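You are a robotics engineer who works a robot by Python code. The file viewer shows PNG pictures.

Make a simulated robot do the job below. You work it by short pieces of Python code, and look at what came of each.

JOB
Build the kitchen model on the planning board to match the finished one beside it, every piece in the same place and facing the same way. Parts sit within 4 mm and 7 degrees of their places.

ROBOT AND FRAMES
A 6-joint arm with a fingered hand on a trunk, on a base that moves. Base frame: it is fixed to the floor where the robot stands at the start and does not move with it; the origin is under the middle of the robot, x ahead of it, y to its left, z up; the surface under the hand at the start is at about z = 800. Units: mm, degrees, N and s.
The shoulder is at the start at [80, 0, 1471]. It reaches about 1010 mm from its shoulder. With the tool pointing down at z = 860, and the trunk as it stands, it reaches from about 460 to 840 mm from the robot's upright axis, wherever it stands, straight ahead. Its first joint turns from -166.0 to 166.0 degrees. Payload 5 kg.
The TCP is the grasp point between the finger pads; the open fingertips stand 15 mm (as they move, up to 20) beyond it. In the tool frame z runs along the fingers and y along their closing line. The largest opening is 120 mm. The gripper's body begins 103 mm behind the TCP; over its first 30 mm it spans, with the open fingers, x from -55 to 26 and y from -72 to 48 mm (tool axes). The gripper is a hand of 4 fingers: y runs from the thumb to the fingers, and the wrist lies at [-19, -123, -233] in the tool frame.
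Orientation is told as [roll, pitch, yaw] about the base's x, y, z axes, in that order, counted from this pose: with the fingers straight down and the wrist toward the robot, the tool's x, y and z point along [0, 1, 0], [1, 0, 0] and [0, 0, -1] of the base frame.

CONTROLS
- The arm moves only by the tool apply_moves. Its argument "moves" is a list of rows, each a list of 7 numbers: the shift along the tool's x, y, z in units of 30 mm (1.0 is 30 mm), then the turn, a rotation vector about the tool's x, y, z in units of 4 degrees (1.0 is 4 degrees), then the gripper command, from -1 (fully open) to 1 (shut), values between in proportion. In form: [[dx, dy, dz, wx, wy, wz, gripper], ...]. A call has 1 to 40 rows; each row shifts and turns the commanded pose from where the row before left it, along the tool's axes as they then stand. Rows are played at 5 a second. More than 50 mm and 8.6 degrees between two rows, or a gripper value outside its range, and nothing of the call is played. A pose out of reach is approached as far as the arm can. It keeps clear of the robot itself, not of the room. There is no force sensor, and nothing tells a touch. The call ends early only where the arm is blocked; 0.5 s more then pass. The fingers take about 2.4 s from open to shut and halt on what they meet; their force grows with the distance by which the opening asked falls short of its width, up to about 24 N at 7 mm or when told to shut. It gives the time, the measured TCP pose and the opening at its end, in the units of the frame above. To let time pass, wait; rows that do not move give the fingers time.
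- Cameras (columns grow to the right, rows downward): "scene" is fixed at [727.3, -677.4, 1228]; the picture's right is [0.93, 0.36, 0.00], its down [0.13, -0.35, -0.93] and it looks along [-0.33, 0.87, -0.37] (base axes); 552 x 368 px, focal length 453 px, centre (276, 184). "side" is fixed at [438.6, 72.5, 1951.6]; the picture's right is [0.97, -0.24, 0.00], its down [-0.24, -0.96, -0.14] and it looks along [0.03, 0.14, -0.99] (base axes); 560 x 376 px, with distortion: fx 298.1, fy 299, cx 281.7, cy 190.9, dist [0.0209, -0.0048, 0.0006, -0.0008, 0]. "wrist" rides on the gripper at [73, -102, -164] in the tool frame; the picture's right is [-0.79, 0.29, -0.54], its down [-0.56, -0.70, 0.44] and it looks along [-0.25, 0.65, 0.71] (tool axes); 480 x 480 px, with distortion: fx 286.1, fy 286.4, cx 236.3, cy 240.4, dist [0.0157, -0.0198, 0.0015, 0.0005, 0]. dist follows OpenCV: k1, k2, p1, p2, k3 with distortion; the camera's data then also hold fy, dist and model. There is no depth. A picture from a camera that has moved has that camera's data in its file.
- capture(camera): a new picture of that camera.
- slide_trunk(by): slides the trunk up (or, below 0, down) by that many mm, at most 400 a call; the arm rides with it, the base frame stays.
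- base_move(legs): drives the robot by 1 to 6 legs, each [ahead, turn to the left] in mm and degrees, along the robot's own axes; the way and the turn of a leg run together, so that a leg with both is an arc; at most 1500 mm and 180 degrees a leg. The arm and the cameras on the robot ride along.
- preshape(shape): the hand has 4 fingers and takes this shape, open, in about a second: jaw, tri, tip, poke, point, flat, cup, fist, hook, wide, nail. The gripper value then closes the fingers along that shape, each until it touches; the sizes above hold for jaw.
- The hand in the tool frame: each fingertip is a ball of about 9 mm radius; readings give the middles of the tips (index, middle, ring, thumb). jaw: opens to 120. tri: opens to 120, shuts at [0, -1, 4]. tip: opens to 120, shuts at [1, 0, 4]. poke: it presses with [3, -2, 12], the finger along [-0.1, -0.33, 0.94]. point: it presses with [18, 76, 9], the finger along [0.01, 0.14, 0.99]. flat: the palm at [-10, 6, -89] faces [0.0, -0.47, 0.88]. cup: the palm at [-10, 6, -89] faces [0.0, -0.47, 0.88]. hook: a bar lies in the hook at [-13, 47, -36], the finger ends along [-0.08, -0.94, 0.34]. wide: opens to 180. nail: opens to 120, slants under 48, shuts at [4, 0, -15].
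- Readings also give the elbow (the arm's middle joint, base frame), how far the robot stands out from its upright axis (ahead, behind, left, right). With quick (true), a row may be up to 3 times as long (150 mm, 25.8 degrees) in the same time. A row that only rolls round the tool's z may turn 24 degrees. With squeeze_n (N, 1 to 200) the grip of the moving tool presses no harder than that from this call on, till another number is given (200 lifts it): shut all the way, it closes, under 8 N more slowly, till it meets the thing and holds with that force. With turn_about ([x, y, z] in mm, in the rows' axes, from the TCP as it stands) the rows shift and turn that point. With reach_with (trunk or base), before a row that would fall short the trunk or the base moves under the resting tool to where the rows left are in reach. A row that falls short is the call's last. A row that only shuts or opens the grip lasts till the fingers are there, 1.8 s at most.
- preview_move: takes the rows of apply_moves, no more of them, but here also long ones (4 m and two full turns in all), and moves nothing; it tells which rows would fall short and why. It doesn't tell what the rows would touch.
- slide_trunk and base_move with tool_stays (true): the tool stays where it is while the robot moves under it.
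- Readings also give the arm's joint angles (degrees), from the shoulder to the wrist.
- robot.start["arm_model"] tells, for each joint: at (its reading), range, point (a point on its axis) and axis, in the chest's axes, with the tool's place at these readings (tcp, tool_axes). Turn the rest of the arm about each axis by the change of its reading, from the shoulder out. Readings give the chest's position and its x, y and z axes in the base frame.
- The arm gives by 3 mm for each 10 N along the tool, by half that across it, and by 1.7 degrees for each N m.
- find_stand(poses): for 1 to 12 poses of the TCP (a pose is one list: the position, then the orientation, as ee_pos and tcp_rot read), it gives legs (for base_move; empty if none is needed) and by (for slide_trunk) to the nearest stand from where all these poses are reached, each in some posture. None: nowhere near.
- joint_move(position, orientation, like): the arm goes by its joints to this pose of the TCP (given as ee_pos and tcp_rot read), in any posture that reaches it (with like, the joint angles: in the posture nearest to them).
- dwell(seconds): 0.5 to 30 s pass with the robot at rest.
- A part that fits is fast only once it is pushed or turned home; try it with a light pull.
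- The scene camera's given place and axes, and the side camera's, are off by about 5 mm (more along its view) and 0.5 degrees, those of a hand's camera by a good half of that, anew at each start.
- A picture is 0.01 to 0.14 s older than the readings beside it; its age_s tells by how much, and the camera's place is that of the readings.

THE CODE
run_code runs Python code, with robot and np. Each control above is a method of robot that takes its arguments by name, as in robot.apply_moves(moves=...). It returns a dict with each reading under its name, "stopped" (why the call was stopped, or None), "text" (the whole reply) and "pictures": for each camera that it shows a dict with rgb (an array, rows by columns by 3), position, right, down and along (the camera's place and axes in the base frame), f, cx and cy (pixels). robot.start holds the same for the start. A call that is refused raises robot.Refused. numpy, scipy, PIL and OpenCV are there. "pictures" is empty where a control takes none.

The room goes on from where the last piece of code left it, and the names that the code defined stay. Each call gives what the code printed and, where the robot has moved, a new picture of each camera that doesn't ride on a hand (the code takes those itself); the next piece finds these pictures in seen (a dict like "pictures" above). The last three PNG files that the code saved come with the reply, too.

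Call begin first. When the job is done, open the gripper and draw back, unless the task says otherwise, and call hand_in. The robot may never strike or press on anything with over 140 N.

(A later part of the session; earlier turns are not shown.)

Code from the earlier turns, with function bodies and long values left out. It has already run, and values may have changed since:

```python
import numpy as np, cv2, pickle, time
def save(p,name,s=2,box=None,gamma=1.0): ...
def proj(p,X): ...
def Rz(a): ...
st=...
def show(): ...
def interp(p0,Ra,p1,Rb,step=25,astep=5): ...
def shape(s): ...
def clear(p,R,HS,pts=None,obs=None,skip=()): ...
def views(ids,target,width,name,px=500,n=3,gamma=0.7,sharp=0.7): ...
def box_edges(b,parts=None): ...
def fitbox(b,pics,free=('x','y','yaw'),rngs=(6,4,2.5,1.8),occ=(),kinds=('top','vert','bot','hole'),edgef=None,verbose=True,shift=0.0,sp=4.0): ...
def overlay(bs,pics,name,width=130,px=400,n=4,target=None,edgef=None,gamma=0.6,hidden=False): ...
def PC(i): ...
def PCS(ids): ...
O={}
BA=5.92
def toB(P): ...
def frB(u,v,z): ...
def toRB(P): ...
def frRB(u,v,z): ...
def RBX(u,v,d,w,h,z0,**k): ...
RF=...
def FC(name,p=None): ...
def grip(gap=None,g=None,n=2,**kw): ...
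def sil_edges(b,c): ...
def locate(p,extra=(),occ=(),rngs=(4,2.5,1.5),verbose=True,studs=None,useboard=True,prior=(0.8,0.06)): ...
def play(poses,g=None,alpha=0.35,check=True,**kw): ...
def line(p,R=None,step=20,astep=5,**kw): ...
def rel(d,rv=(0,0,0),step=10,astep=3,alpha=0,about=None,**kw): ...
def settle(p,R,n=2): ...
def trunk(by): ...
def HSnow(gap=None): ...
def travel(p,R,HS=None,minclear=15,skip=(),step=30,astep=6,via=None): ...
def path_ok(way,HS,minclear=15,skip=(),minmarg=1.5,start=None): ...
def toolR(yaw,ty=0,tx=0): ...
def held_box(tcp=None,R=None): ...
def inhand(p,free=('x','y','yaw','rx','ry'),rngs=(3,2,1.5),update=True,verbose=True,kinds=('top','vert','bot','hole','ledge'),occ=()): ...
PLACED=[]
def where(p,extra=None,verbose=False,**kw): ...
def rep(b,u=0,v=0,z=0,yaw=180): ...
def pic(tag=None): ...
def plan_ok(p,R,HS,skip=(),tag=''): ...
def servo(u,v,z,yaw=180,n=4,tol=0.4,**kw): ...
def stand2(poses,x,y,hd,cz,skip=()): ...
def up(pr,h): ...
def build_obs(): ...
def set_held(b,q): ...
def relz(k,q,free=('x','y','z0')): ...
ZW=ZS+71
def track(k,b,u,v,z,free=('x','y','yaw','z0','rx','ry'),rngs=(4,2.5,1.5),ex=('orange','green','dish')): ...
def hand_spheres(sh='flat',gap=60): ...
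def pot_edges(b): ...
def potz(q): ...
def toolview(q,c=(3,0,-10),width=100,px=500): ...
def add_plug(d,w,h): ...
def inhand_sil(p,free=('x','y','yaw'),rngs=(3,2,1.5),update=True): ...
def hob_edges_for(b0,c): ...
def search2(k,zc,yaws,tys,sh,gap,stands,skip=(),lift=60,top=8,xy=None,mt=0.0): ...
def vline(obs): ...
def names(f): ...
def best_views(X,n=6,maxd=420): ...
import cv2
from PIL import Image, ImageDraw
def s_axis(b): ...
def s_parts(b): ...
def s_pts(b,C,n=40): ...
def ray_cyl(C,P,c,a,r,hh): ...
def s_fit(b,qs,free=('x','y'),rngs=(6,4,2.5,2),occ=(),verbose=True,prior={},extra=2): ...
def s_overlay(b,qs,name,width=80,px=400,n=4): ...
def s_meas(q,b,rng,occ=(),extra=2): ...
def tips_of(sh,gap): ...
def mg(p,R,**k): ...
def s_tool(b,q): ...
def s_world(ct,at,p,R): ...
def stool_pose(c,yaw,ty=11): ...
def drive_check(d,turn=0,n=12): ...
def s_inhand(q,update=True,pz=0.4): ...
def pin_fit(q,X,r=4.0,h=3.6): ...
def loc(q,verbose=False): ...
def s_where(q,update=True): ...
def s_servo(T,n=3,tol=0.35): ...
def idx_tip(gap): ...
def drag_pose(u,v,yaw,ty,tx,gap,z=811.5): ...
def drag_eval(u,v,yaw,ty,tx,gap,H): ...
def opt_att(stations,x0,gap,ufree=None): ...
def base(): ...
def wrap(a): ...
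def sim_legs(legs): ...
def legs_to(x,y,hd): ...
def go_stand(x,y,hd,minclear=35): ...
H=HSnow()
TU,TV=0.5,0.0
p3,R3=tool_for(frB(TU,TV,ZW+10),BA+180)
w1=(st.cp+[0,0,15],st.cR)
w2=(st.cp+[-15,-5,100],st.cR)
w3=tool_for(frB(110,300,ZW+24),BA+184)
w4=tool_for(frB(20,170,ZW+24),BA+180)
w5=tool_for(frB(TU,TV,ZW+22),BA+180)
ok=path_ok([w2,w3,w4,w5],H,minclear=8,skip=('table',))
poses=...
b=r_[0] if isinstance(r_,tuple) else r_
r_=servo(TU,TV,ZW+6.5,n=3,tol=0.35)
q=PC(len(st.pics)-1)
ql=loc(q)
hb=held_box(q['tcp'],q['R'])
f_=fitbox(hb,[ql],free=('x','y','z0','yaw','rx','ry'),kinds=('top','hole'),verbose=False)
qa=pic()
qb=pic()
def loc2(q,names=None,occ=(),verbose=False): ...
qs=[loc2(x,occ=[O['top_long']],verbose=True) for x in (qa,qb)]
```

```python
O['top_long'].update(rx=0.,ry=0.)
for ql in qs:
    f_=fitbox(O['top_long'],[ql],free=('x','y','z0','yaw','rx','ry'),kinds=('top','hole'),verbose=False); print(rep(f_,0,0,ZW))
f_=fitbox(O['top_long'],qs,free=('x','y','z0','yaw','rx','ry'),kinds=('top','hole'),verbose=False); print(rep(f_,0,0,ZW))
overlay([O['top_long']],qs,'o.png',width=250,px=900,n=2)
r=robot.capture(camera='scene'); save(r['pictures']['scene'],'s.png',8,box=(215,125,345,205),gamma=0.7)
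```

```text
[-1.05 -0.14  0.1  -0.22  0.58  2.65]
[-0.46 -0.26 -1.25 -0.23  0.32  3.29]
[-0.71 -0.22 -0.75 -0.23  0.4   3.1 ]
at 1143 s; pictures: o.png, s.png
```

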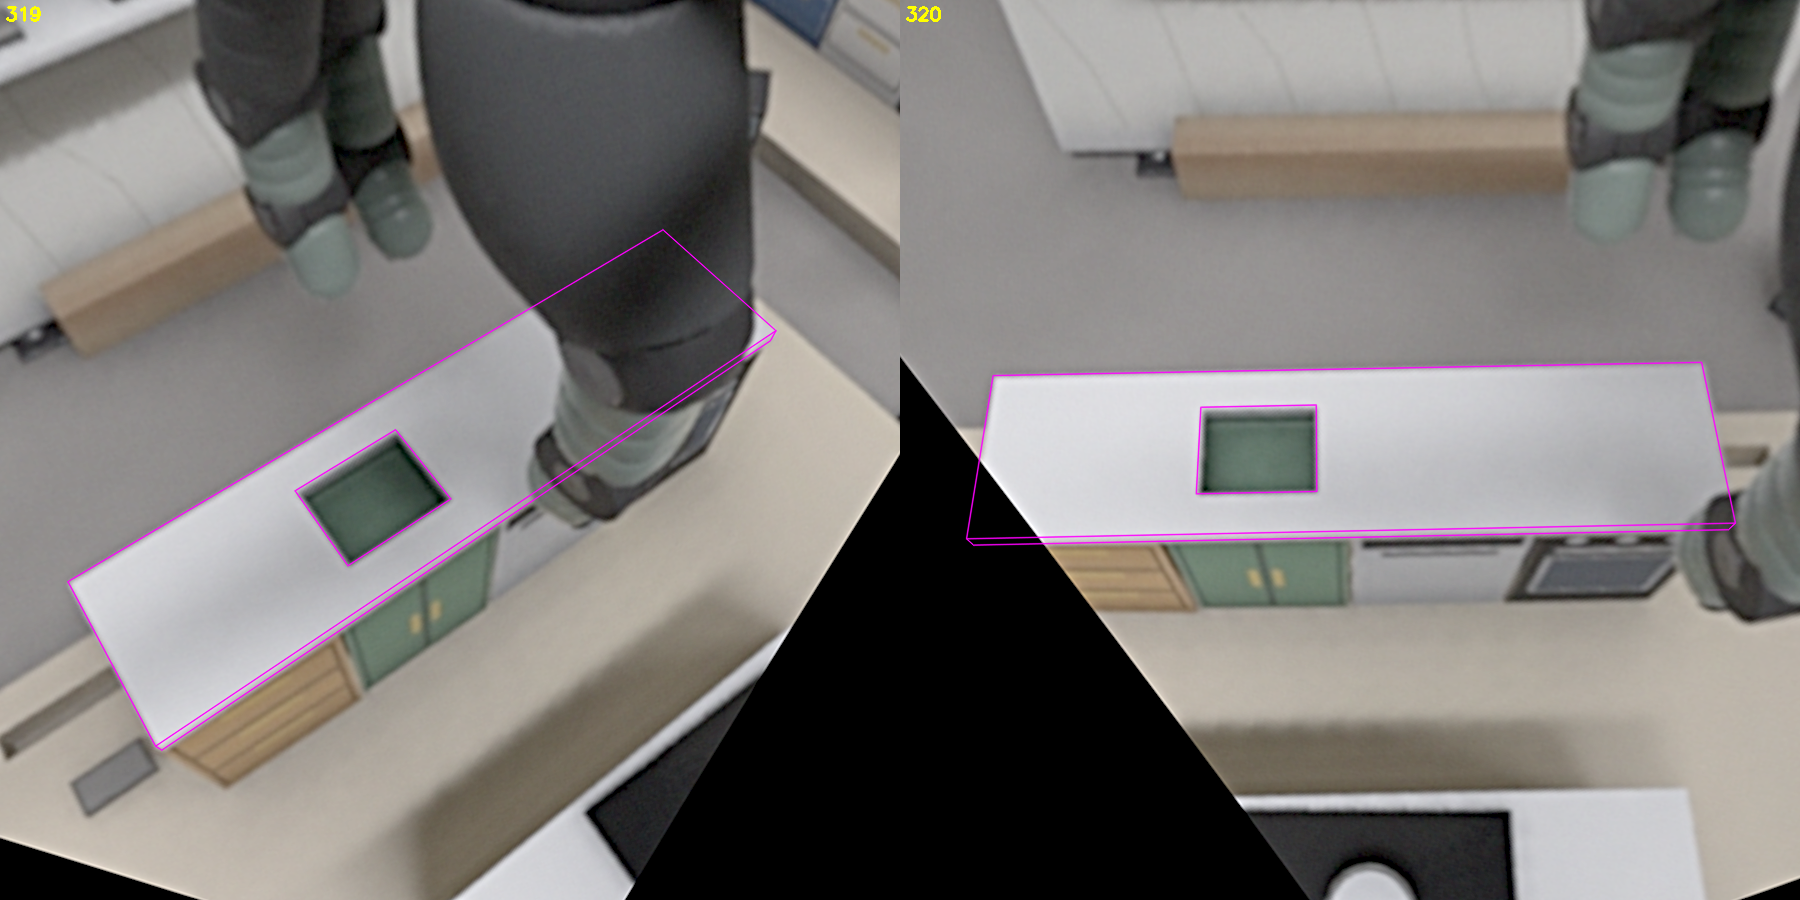

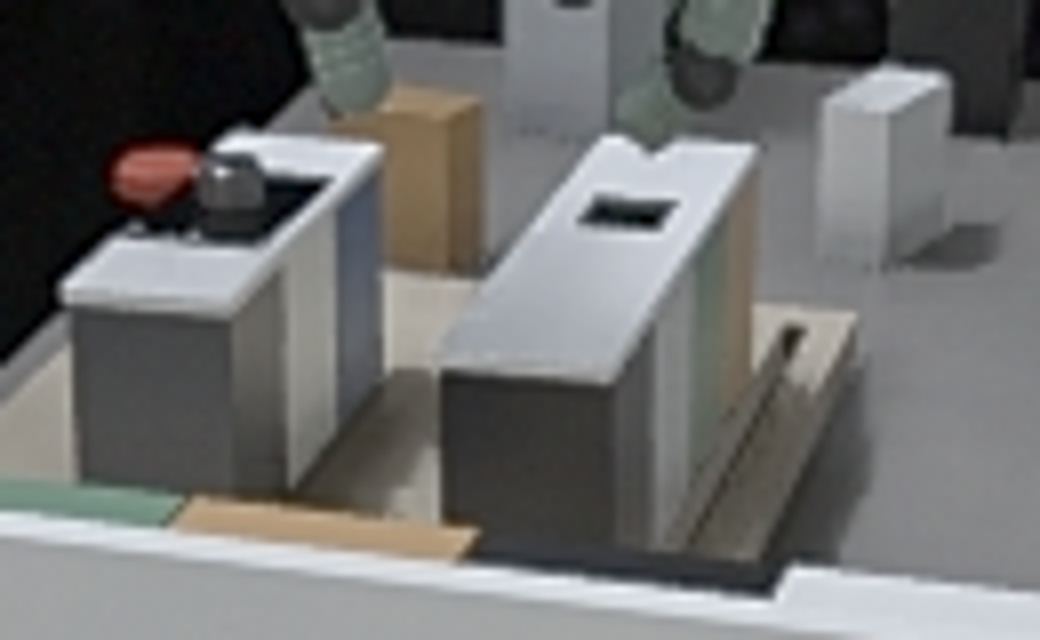

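```python
def silf(c): return lambda b: sil_edges(b,c)+[e for e in box_edges(b) if e[4]=='hole']
for ql in qs:
    f_=fitbox(O['top_long'],[ql],free=('x','y','z0','yaw','rx','ry'),edgef=silf(ql['position']),verbose=False); print(rep(f_,0,0,ZW))
travel(frB(-60,-20,985),toolR(70,-25,0),minclear=15); qc=pic(); ql=loc2(qc,occ=[O['top_long']],verbose=True)
f_=fitbox(O['top_long'],[ql],free=('x','y','z0','yaw','rx','ry'),edgef=silf(ql['position']),verbose=False); print(rep(f_,0,0,ZW))
overlay([O['top_long']],[ql],'o.png',width=250,px=1000,n=1); views([qc['id']],frB(0,0,880),250,'v.png',px=1000,n=1)
```

```text
[ 0.   -0.17 -0.91 -0.12  0.2  -1.03]
[ 0.04 -0.34 -0.87 -0.14  0.18 -1.39]
locate n 468 e [-0.87  0.75  0.04  0.08 -0.04  0.06] mad 0.24
[-0.31 -0.16 -0.13 -0.2   0.16 -0.36]
at 1146 s; pictures: scene, side, o.png, v.png
```

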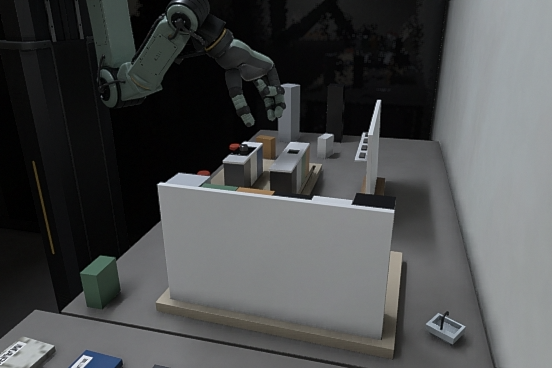

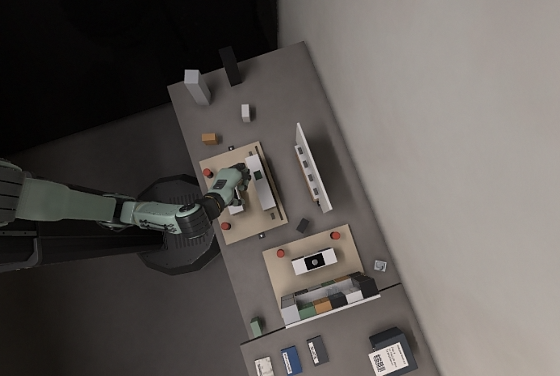

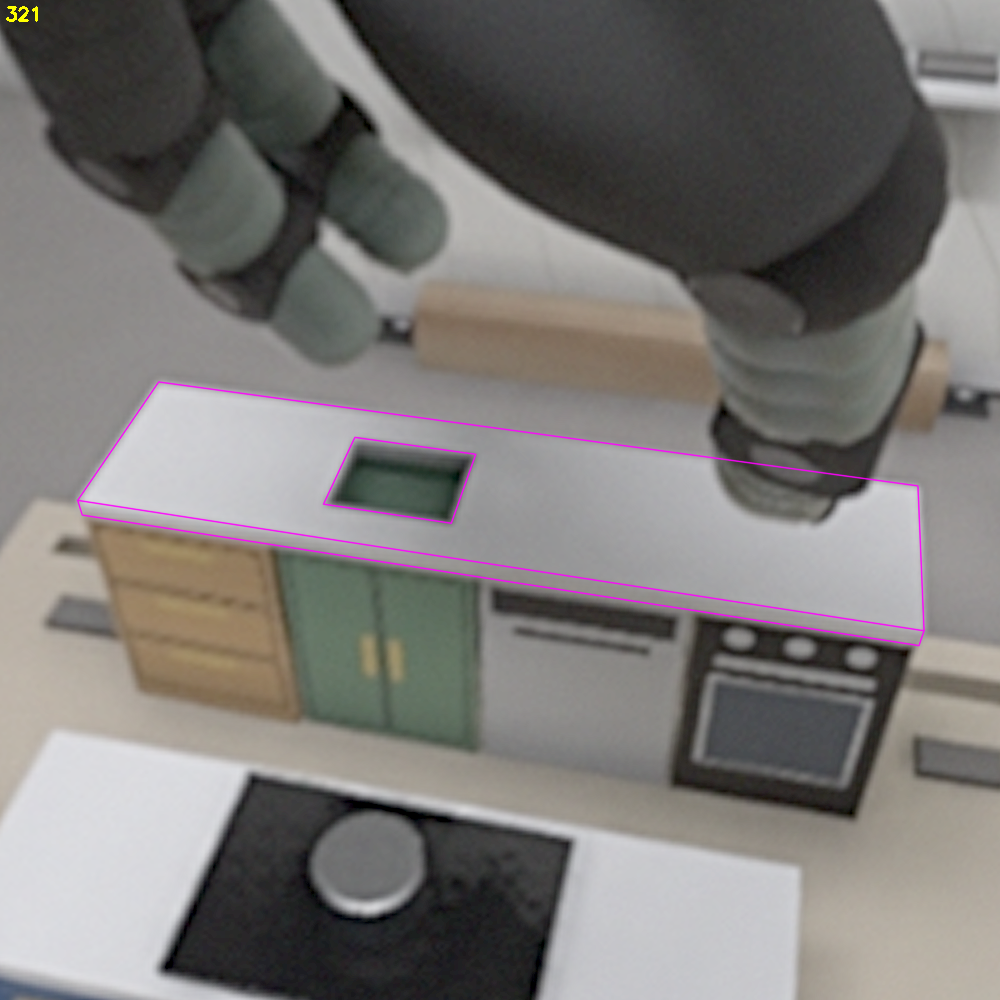

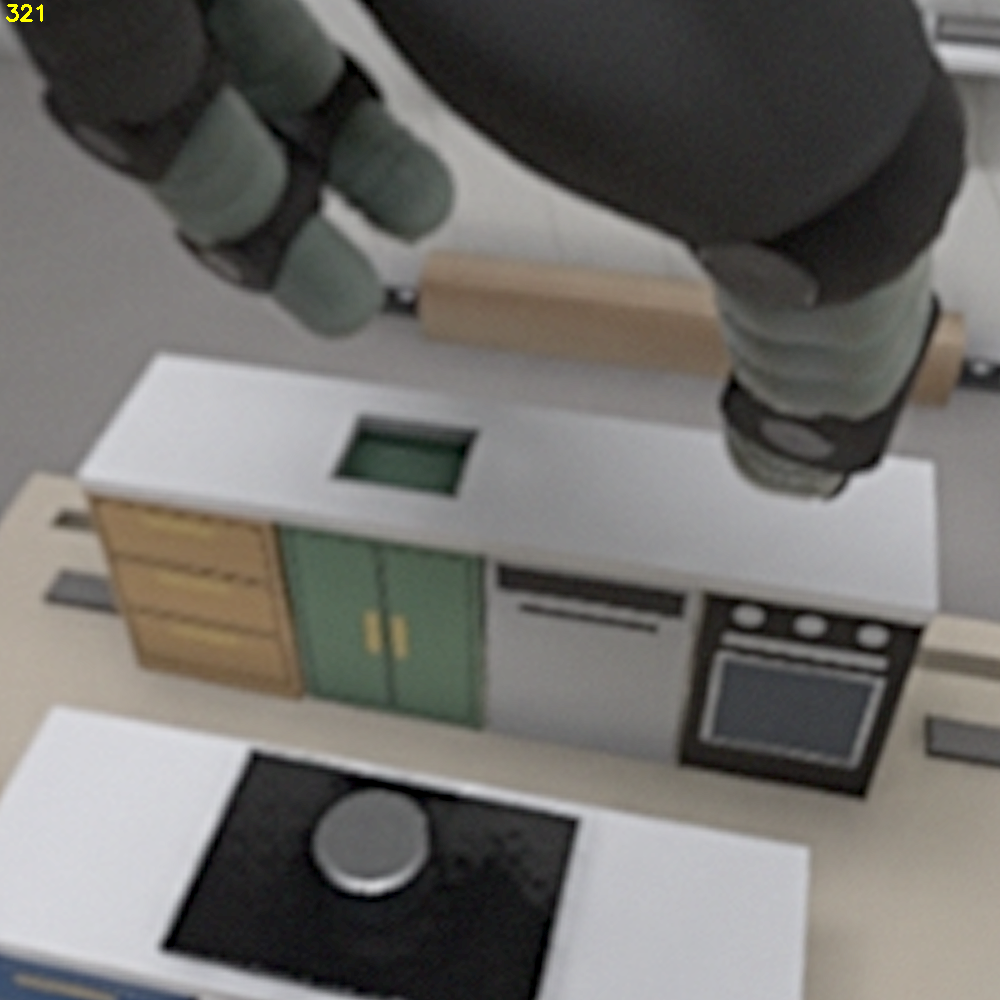

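```python
O['top_long'].update(x=f_['x'],y=f_['y'],yaw=f_['yaw']); PLACED.append('top_long'); build_obs()
X=np.array([766,-131.5,816.]); bv=best_views(X,12,maxd=560); print([(round(d),i) for d,i,uv in bv])
views([b[1] for b in bv],X,90,'v.png',px=350,n=4)
X=frRB(0,25.5,895); bv=best_views(X,12,maxd=560); print([(round(d),i) for d,i,uv in bv],X)
views([b[1] for b in bv],X,100,'v2.png',px=350,n=4)
r=robot.capture(camera='scene'); save(r['pictures']['scene'],'s.png',12,box=(415,300,480,350),gamma=0.7)
```

```text
[(306, 262), (306, 263), (324, 264), (339, 261), (370, 34), (389, 260), (405, 33), (448, 297), (471, 25), (474, 26), (481, 259), (486, 258)]
[(279, 35), (291, 26), (296, 34), (306, 25), (382, 6), (393, 260), (397, 212), (434, 24), (454, 106), (463, 107), (464, 21), (472, 32)] [ 558.41 -164.08  895.  ]
at 1146 s; pictures: v.png, v2.png, s.png
```

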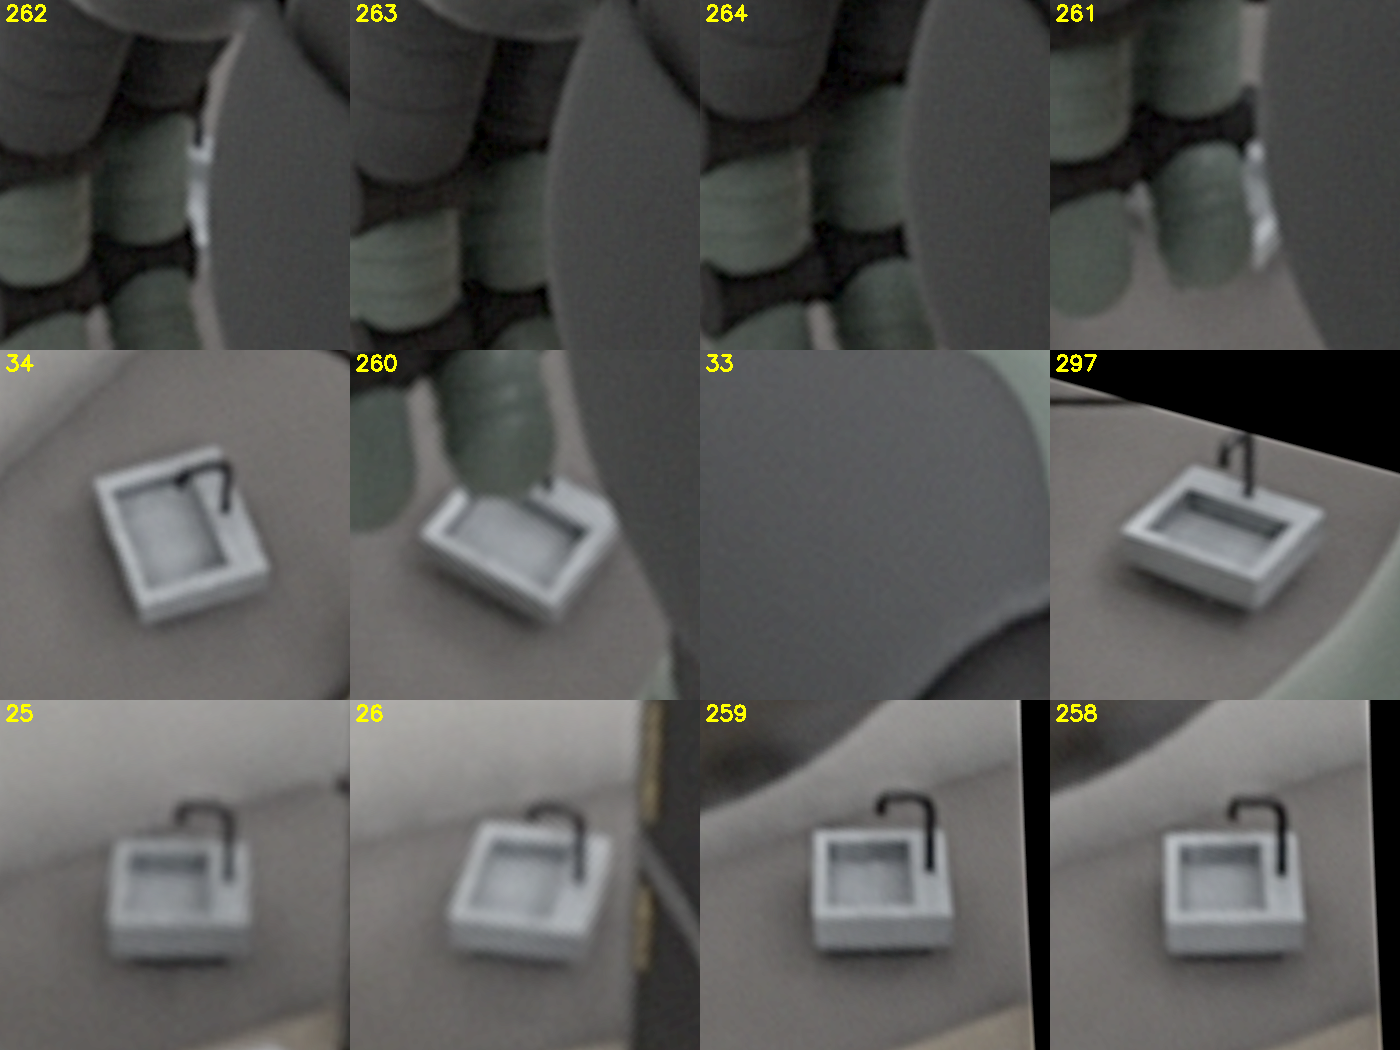

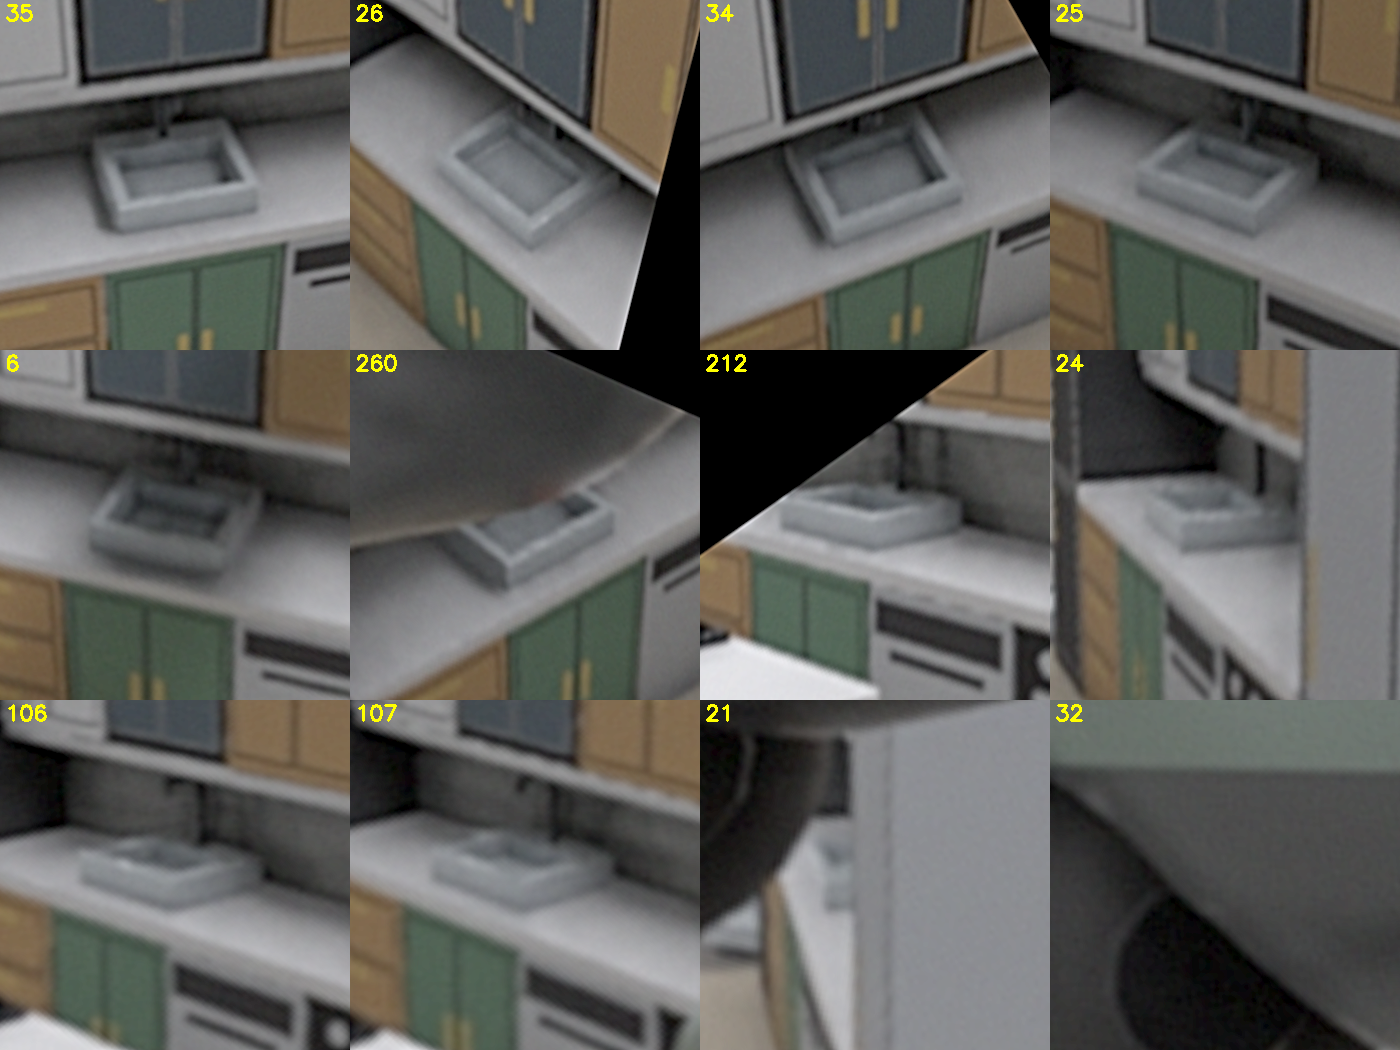

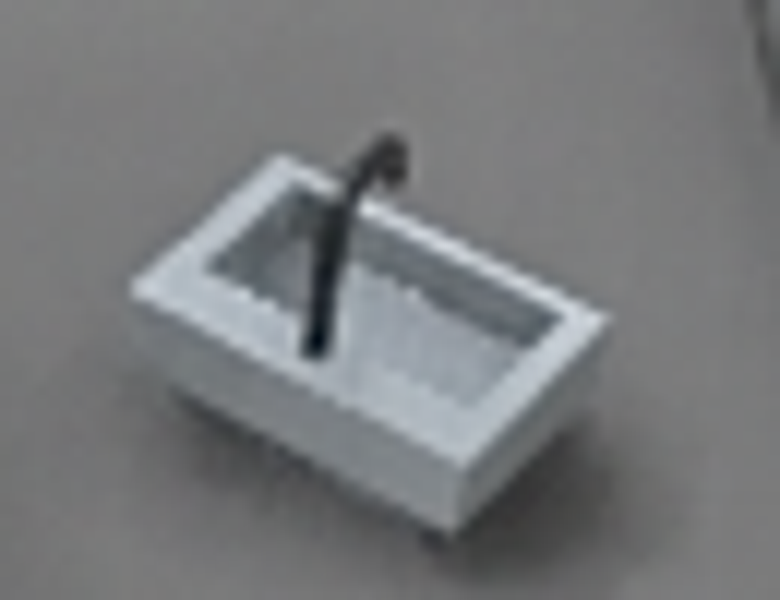

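```python
g=dict(O['sink'],hd=22,hw=32,hx=2.8,hy=0)
qs=PCS([34,297,259,26,25])
for qq in qs: fitbox(g,[qq],free=('x','y','yaw'),rngs=(4,2.5,1.5),sp=2.5)
sk=fitbox(g,PCS([34,297,259]),free=('x','y','yaw','d','w','h','z0','hd','hw','hx'),rngs=(4,2.5,1.5,1.2),sp=2.0)
overlay([sk],PCS([34,297,259,260]),'o.png',width=80,px=400,n=4)
print(RF)
X=frRB(0,25.5,891); gr=dict(sk,x=X[0],y=X[1],z0=891,yaw=93.77)
rs=fitbox(gr,PCS([35,26,25,34]),free=('x','y','yaw','z0'),rngs=(4,2.5,1.5),sp=2.0,occ=[RBX(11,0,29,205,65,927)]); print(toRB(np.array([rs['x'],rs['y'],rs['z0']])))
overlay([rs],PCS([35,26,25,34]),'o2.png',width=80,px=400,n=4)
```

```text
{'x': 765.42, 'y': -132.99, 'yaw': 64.25} n 122 views 1 mad 0.27
{'x': 766.43, 'y': -133.68, 'yaw': 63.77} n 133 views 1 mad 0.24
{'x': 766.79, 'y': -133.41, 'yaw': 64.33} n 120 views 1 mad 0.24
{'x': 765.09, 'y': -133.01, 'yaw': 65.03} n 138 views 1 mad 0.31
{'x': 762.35, 'y': -131.32, 'yaw': 65.01} n 120 views 1 mad 0.4
{'x': 766.14, 'y': -133.16, 'yaw': 63.76, 'd': 34.01, 'w': 40.35, 'h': 8.87, 'z0': 807.24, 'hd': 25.23, 'hw': 31.84, 'hx': 4.47} n 483 views 3 mad 0.19
{'fridge': {'x': 406.18251161638295, 'y': -173.158423271116, 'yaw': 93.76667888360612, 'd': 48, 'w': 50, 'h': 177.3918124511658, 'z0': 814}, 'tallK': {'x': 661.7123175981969, 'y': -158.41855735938537, 'yaw': 93.76667888360612, 'd': 48, 'w': 50, 'h': 177.6751826912689, 'z0': 814}, 'panel': {'x': 535.1390462975337, 'y': -194.51957196333288, 'yaw': 93.76667888360612, 'd': 8, 'w': 306, 'h': 195.73903569370887, 'z0': 805}, 'top': {'x': 532.1128293593267, 'y': -163.1447983548041, 'yaw': 93.76667888360612, 'd': 50, 'w': 203, 'h': 4, 'z0': 888.6002184545855}, 'wall': {'x': 533.24453530587, 'y': -175.37337154642543, 'yaw': 93.76667888360612, 'd': 27, 'w': 203, 'h': 58.082496509212326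, 'z0': 933.4716659584006}, 'isl': {'x': np.float64(525.4104897628025), 'y': np.float64(-51.00293227075508), 'yaw': 93.76667888360612, 'd': 48, 'w': 152, 'h': 71, 'z0': 814}, 'itop': {'x': 525.3291537176977, 'y': -50.32555765243369, 'yaw': 93.76667888360612, 'd': 49.49450191742733, 'w': 152.64346721910144, 'h': 4, 'z0': 887.1796750564304}, 'hob': {'x': 525.3541224061048, 'y': -50.3206175023, 'yaw': 93.76667888360612, 'd': 42.1913288331216, 'w': 65.26847109708001, 'h': 2, 'z0': 892.1856737257968}, 'sink': {'x': 559.4702321589526, 'y': -166.11600333434146, 'yaw': 93.76667888360612, 'd': 40.1619552230553, 'w': 39.74046567142978, 'h': 4.4583839673108505, 'z0': 889}, 'base': {'x': np.float64(532.9652542939732), 'y': np.float64(-165.7545141024604), 'yaw': 93.76667888360612, 'd': 48, 'w': 203, 'h': 70, 'z0': 814}}
{'x': 558.52, 'y': -164.52, 'yaw': 94.24, 'z0': 890.71} n 637 views 4 mad 0.31
[  0.45  25.58 890.71]
at 1146 s; pictures: o.png, o2.png
```

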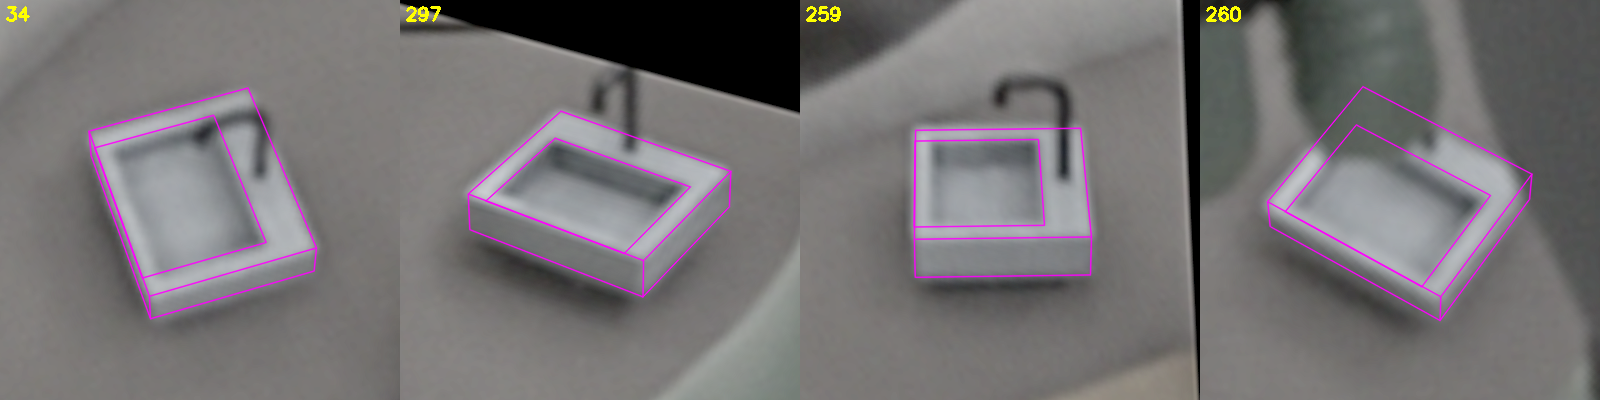

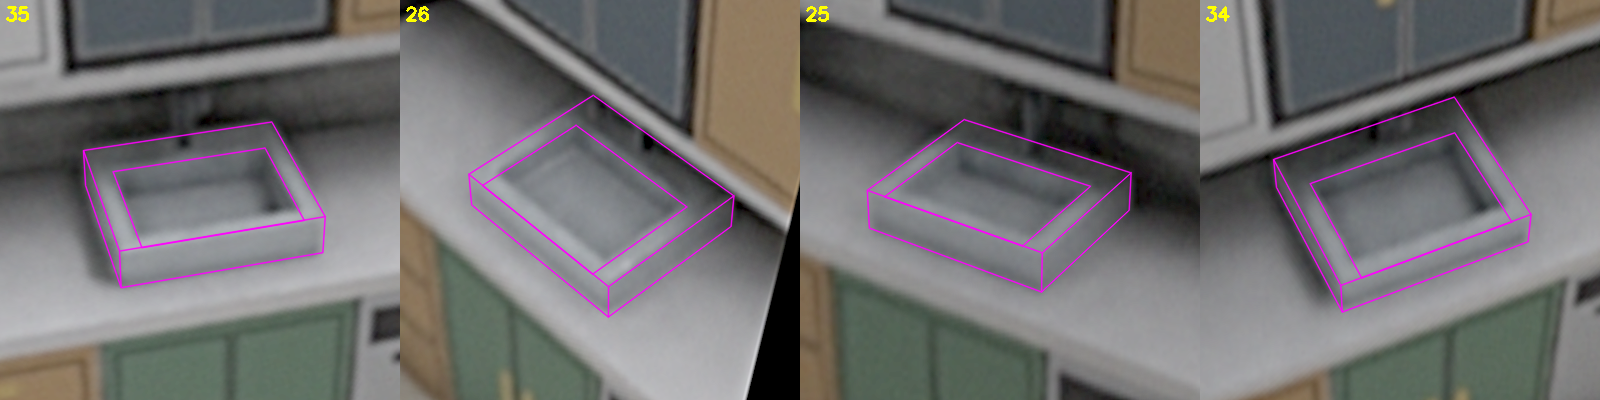

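```python
O['sink']=dict(x=766.1,y=-133.2,yaw=64.0,d=34.2,w=40.3,h=8.9,z0=807.2,hd=21.3,hw=32.0,hx=2.5,hy=0.,rx=0.,ry=0.); build_obs()
C=np.array([766.1,-133.2,813.2])
for gap in (50,):
  H=hand_spheres('tip',gap)
  for yaw in (70,76,82,88,94):
    best=[]
    for ty in range(-20,1,2):
      for tx in (-4,0,4,7):
        R=toolR(yaw,ty,tx); p=C-R@np.array([0,0,4.3]); c=min([clear(p+[0,0,h],R,H,skip=('sink','tap','table')) for h in (0,30)],key=lambda t:t[0]); best.append((round(c[0],1),c[1],ty,tx))
    best.sort(reverse=True); print(yaw,best[:2],[b_ for b_ in best if b_[3]==0][0])
R=toolR(88,-10,3); p=C-R@np.array([0,0,4.3]); PSK=[(p,R),(p+[0,0,40],R),(p+[-25,150,60],R)]
for xy in ((110,100),(110,130),(60,100),(80,60),(30,60),(0,0),(60,160)):
    for hd in (-30,-10):
        print(xy,hd,round(np.hypot(xy[0]-270,xy[1]+240)),round(np.hypot(xy[0]-232,xy[1]+298)),[None if (r_:=stand2(PSK,xy[0],xy[1],hd,cz)) is None else (round(r_[0]),round(r_[1])) for cz in (1500,1460,1430,1400,1360)])
```

```text
70 [(np.float64(-0.4), 'rpan', -6, -4), (np.float64(-1.8), 'room', -4, -4)] (np.float64(-7.0), 'rtall', -2, 0)
76 [(np.float64(7.0), 'room', -10, -4), (np.float64(4.8), 'room', -8, -4)] (np.float64(1.0), 'room', -6, 0)
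82 [(np.float64(10.8), 'rpan', -12, -4), (np.float64(10.1), 'room', -10, -4)] (np.float64(10.0), 'rpan', -12, 0)
88 [(np.float64(15.8), 'room', -12, -4), (np.float64(14.7), 'room', -12, 0)] (np.float64(14.7), 'room', -12, 0)
94 [(np.float64(19.2), 'rpan', -14, -4), (np.float64(19.0), 'room', -12, -4)] (np.float64(18.7), 'room', -12, 0)
(110, 100) -30 376 416 [None, None, (15, 24), (12, 16), (7, 4)]
(110, 100) -10 376 416 [None, None, (14, 25), (10, 16), (5, 6)]
(110, 130) -30 403 445 [None, None, (1, 30), (11, 20), (6, 10)]
(110, 130) -10 403 445 [None, None, None, (9, 22), (4, 11)]
(60, 100) -30 400 434 [None, None, None, None, (12, 22)]
(60, 100) -10 400 434 [None, None, None, None, (9, 25)]
(80, 60) -30 355 389 [None, None, (13, 28), (16, 20), (11, 8)]
(80, 60) -10 355 389 [None, None, (10, 28), (14, 20), (9, 9)]
(30, 60) -30 384 411 [None, None, None, None, None]
(30, 60) -10 384 411 [None, None, None, None, None]
(0, 0) -30 361 378 [None, None, None, None, None]
(0, 0) -10 361 378 [None, None, None, None, None]
(60, 160) -30 452 489 [None, None, None, None, None]
(60, 160) -10 452 489 [None, None, None, None, None]
at 1146 s; pictures: none, as the robot has not moved
```

```python
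r=robot.capture(camera='side'); a=FC('side',r['pictures']['side']); r=robot.capture(camera='scene'); s_=FC('scene',r['pictures']['scene']); B=base(); print(B)
def drawpts(p,lines,name,s=3,gamma=0.45):
    im=cv2.resize((255*(p['rgb']/255.)**gamma).astype(np.uint8),None,fx=s,fy=s,interpolation=cv2.INTER_CUBIC)
    for L,col in lines:
        uv=(proj(p,np.array(L,float))+.5)*s
        cv2.polylines(im,[uv.round().astype(np.int32)],False,col,1)
    Image.fromarray(im).save(name)
def bp(x,y,z): return np.r_[B[:2],0]+Rz(B[2])@np.array([x,y,z],float)
lines=[([bp(0,0,z) for z in np.linspace(0,1400,15)],(255,0,0))]
for z in (300,800):
    lines.append(([bp(x,y,z) for x,y in ((-100,-100),(-100,100),(-280,100),(-280,-100),(-100,-100))],(0,255,0)))
lines.append(([bp(320*np.cos(t),320*np.sin(t),200) for t in np.linspace(0,6.3,40)],(0,255,255)))
drawpts(a,lines,'a.png',s=2); drawpts(s_,lines,'b.png',s=2)
```

```text
[-136.   274.    -3.3]
at 1146 s; pictures: a.png, b.png
```

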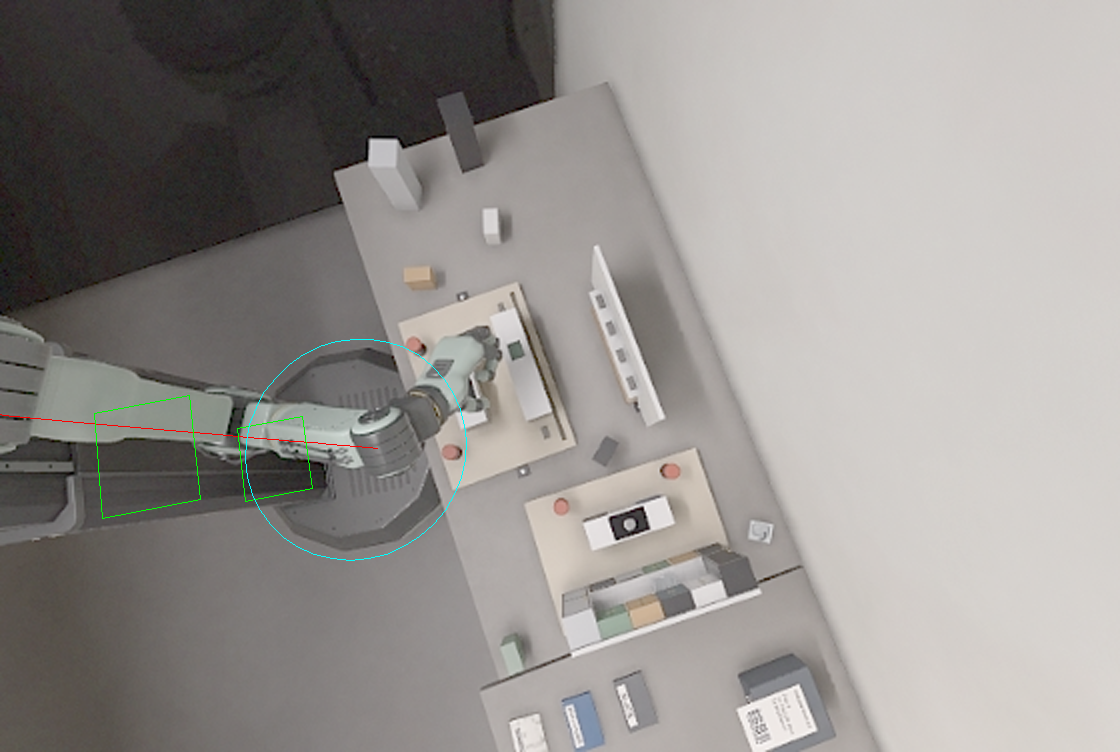

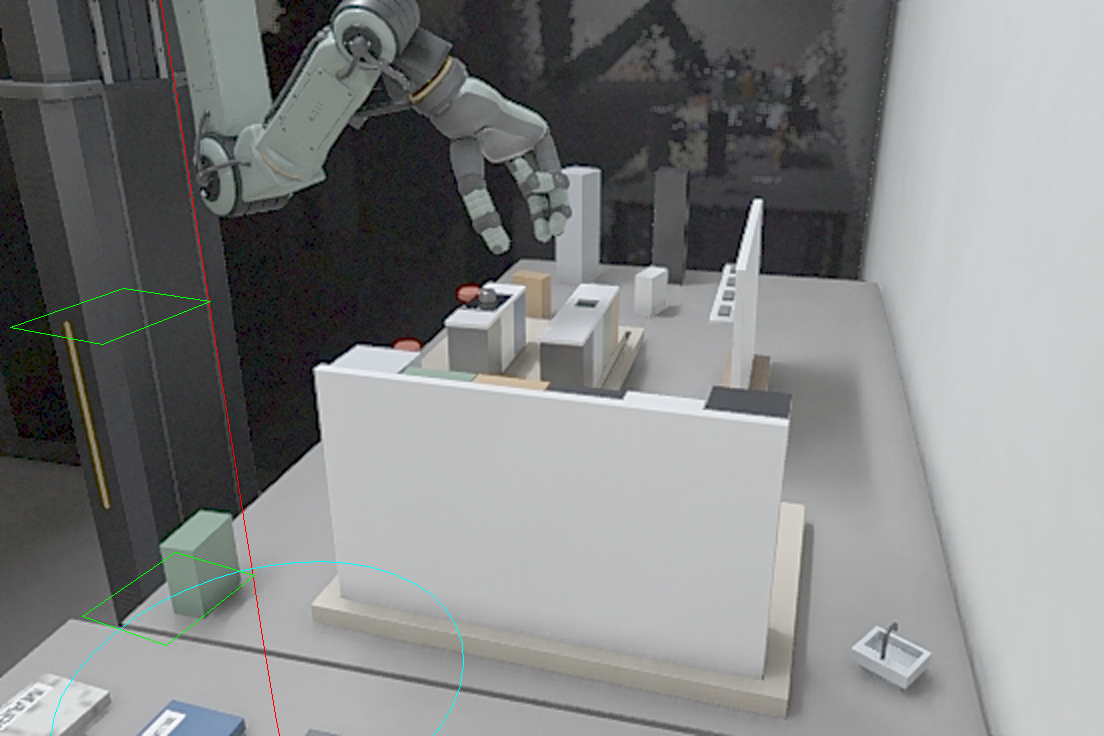

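```python
Rs=toolR(92,-12,-2); ps=C-Rs@np.array([0,0,4.3]); PSK=[(ps,Rs),(ps+[0,0,40],Rs),(ps+[-25,150,60],Rs)]
print([None if (r_:=stand2(PSK,112,118,-32,cz)) is None else (round(r_[0]),round(r_[1])) for cz in (1440,1430,1420,1410,1400)])
travel(np.array([380,330,1075.]),toolR(20,0),minclear=15); shape('tip'); grip(52)
go_stand(112,118,-32.2); show()
```

```text
[None, None, None, None, (10, 26)]
[[0.0, -28.9], [293.0, 0.0]] ((np.float64(81.65150918740737), 'rtall'), np.float64(391.31572930307823), (array([112., 118.]), np.float64(-32.17121712854457)))
t 1155.5 p [340.4, 70.6, 1074.6] rot [0.0, 0.3, -9.2] gap 52.3 q [-3.0, 10.8, 0.0, 136.8, 12.8, -112.1, -11.5] base [-136.9, 277.3, -32.2] chestz 1434.6
t 1159.3 p [587.5, -83.4, 1074.9] rot [0.0, 0.3, -9.0] gap 52.3 q [-3.0, 10.8, 0.0, 136.8, 12.8, -112.1, -11.5] base [108.8, 119.7, -32.2] chestz 1433.8
t 1159.3 p [587.5, -83.4, 1074.9] rot [0.0, 0.3, -9.0] gap 52.3 q [-3.0, 10.8, 0.0, 136.8, 12.8, -112.1, -11.5] base [108.8, 119.7, -32.2] chestz 1433.8
at 1159 s; pictures: scene, side
```

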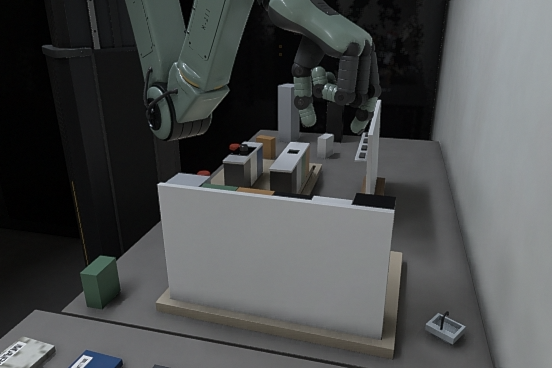

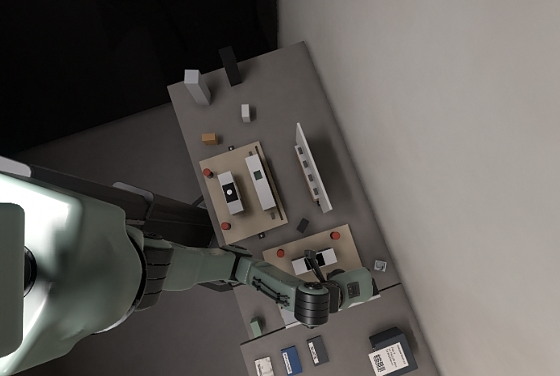

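```python
B=base(); H=hand_spheres('tip',50); out=[]
for yaw in (86,90,94,98):
  for ty in (-14,-12,-10):
    for tx in (-2,1,4):
      R=toolR(yaw,ty,tx); p=C-R@np.array([0,0,4.3]); c=min([clear(p+[0,0,h],R,H,skip=('sink','tap','table')) for h in (0,30)],key=lambda t:t[0])
      if c[0]<13: continue
      for cz in (1430,1415,1400,1385):
        r_=stand2([(p,R),(p+[0,0,30],R)],B[0],B[1],B[2],cz)
        if r_ is not None and r_[0]>5: out.append((round(min(c[0],r_[1]),1),round(c[0]),c[1],round(r_[0]),round(r_[1]),yaw,ty,tx,cz))
out.sort(reverse=True)
for o in out[:12]: print(o)
```

```text
(np.float64(21.5), 22, 'room', 7, 28, 98, -14, -2, 1385)
(np.float64(20.3), 20, 'rpan', 14, 25, 98, -14, 1, 1400)
(np.float64(19.7), 20, 'room', 15, 23, 98, -12, 1, 1385)
(np.float64(19.6), 20, 'room', 17, 23, 98, -12, 4, 1400)
(np.float64(19.6), 20, 'room', 11, 28, 98, -12, 4, 1415)
(np.float64(19.3), 20, 'rpan', 14, 19, 98, -14, 1, 1385)
(np.float64(18.8), 19, 'room', 12, 25, 94, -12, -2, 1385)
(np.float64(18.6), 19, 'room', 16, 24, 94, -12, 1, 1400)
(np.float64(18.5), 20, 'room', 14, 19, 98, -12, 4, 1385)
(np.float64(18.5), 19, 'rpan', 15, 20, 94, -14, -2, 1385)
(np.float64(18.5), 19, 'rpan', 9, 27, 94, -14, -2, 1400)
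(np.float64(18.5), 19, 'room', 15, 19, 94, -12, 1, 1385)
at 1159 s; pictures: none, as the robot has not moved
```

```python
Rs=toolR(92,-12,1); ps=C-Rs@np.array([0,0,4.3]); H=HSnow()
way=[(np.array([640,0,1050.]),toolR(10,0)),(np.array([670,20,990.]),toolR(55,-3)),(np.array([715,30,940.]),toolR(88,-8)),(frB(318,-320,900),Rs)]
for w in way: plan_ok(*w,H)
ok=path_ok(way,H,minclear=14); print(ok)
if ok[0]:
    travel(*way[-1],via=way[:-1],minclear=14,step=20,astep=4); trunk(1402-st.chest[2]); q=pic(); show(); save(q,'w.png',2)
```

```text
clear 97.9 room marg 8.2
 clear 70.2 room marg 6.9
 clear 43.6 room marg 5.1
 clear 13.2 room marg 12.7
(False, (13.2, 'room'), np.float64(3.3363771180438704))
at 1159 s; pictures: none, as the robot has not moved
```

```python
print(toB(ps))
way=[(np.array([640,0,1050.]),toolR(10,0)),(np.array([675,20,980.]),toolR(55,-3)),(np.array([715,30,930.]),toolR(88,-8)),(frB(305,-320,900),Rs)]
ok=path_ok(way,H,minclear=14); print(ok)
if ok[0]:
    travel(*way[-1],via=way[:-1],minclear=14,step=20,astep=4); trunk(1402-st.chest[2]); q=pic(); show(); save(q,'w.png',2)
```

```text
[ 313.95 -436.94  817.41]
(True, (26.2, 'room'), np.float64(3.3363771180438704))
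t 1168.5 p [746.3, -20.1, 867.6] rot [-12.0, 1.1, 91.8] gap 52.3 q [-10.5, 31.0, 0.0, 70.4, 38.5, -103.6, -108.9] base [108.8, 119.7, -32.2] chestz 1402.0
t 1169.0 p [746.3, -20.1, 867.6] rot [-12.0, 1.1, 91.8] gap 52.3 q [-10.5, 31.0, 0.0, 70.4, 38.5, -103.6, -108.9] base [108.8, 119.7, -32.2] chestz 1402.0
at 1169 s; pictures: scene, side, w.png
```

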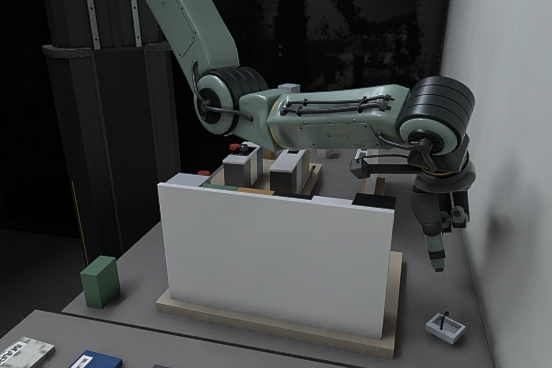

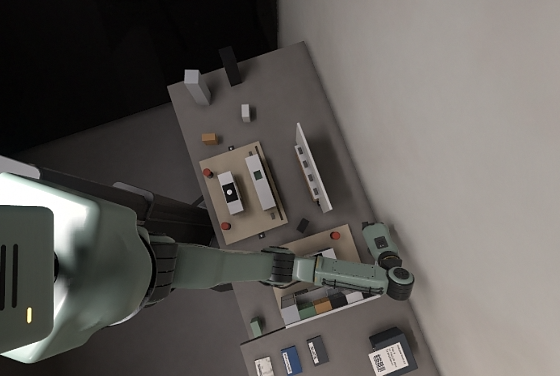

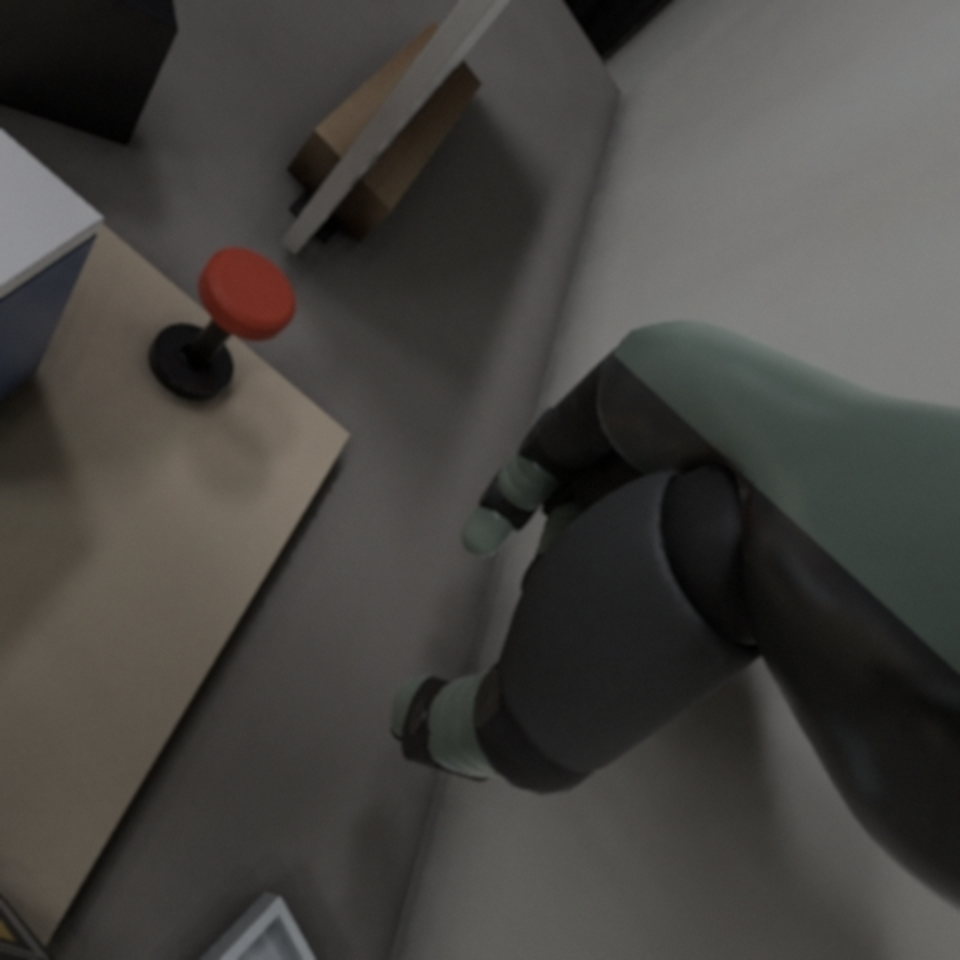

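```python
print('now',clear(st.cp,st.cR,H))
rel([0,0,30],step=10); print('raised',clear(st.cp,st.cR,H))
for h in (0,15,30,45,60,80,95): plan_ok(ps+[0,0,h],Rs,H,skip=('sink','tap','table'),tag=str(h))
way=[(ps+[-4,0,88],Rs),(ps+[0,0,45],Rs)]; print(path_ok(way,H,minclear=12))
```

```text
now (np.float64(7.055913007738006), 'rtall')
raised (np.float64(24.35532951840429), 'room')
0 clear 17.2 room marg 20.0
15 clear 17.2 room marg 20.6
30 clear 17.2 room marg 17.8
45 clear 17.2 room marg 15.4
60 clear 17.2 room marg 13.1
80 clear 17.2 room marg 10.3
95 clear 17.2 room marg 8.3
(True, (17.2, 'room'), np.float64(7.417102492310548))
at 1170 s; pictures: scene, side
```

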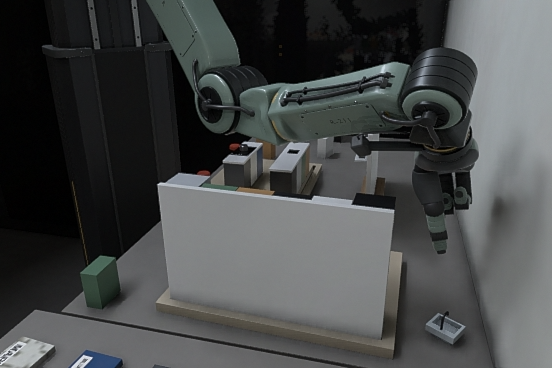

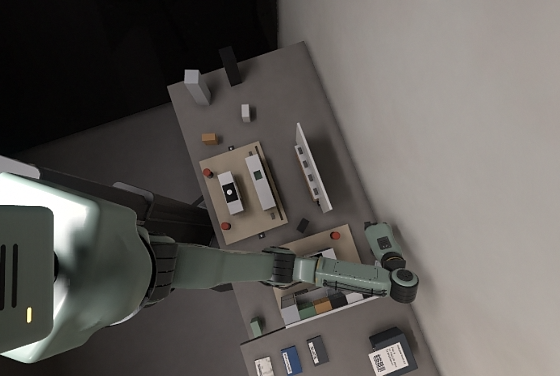

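```python
travel(*way[0],minclear=12,step=15); travel(*way[1],minclear=12,step=12); settle(*way[1]); q=pic(); show()
b=fitbox(O['sink'],[q],free=('x','y','yaw'),rngs=(5,3,2,1.5),sp=2.5); overlay([b],[q],'o.png',width=120,px=600,n=1); save(q,'w.png',2)
r=robot.capture(camera='scene'); save(r['pictures']['scene'],'s.png',4,box=(290,90,500,360),gamma=0.6)
```

```text
t 1175.6 p [764.2, -132.5, 862.9] rot [-12.0, 1.0, 91.8] gap 52.3 q [-1.8, 44.1, 0.0, 45.8, 36.5, -99.8, -123.0] base [108.8, 119.7, -32.2] chestz 1402.0
{'x': 765.17, 'y': -133.18, 'yaw': 63.65} n 133 views 1 mad 0.19
at 1176 s; pictures: scene, side, o.png, w.png, s.png
```

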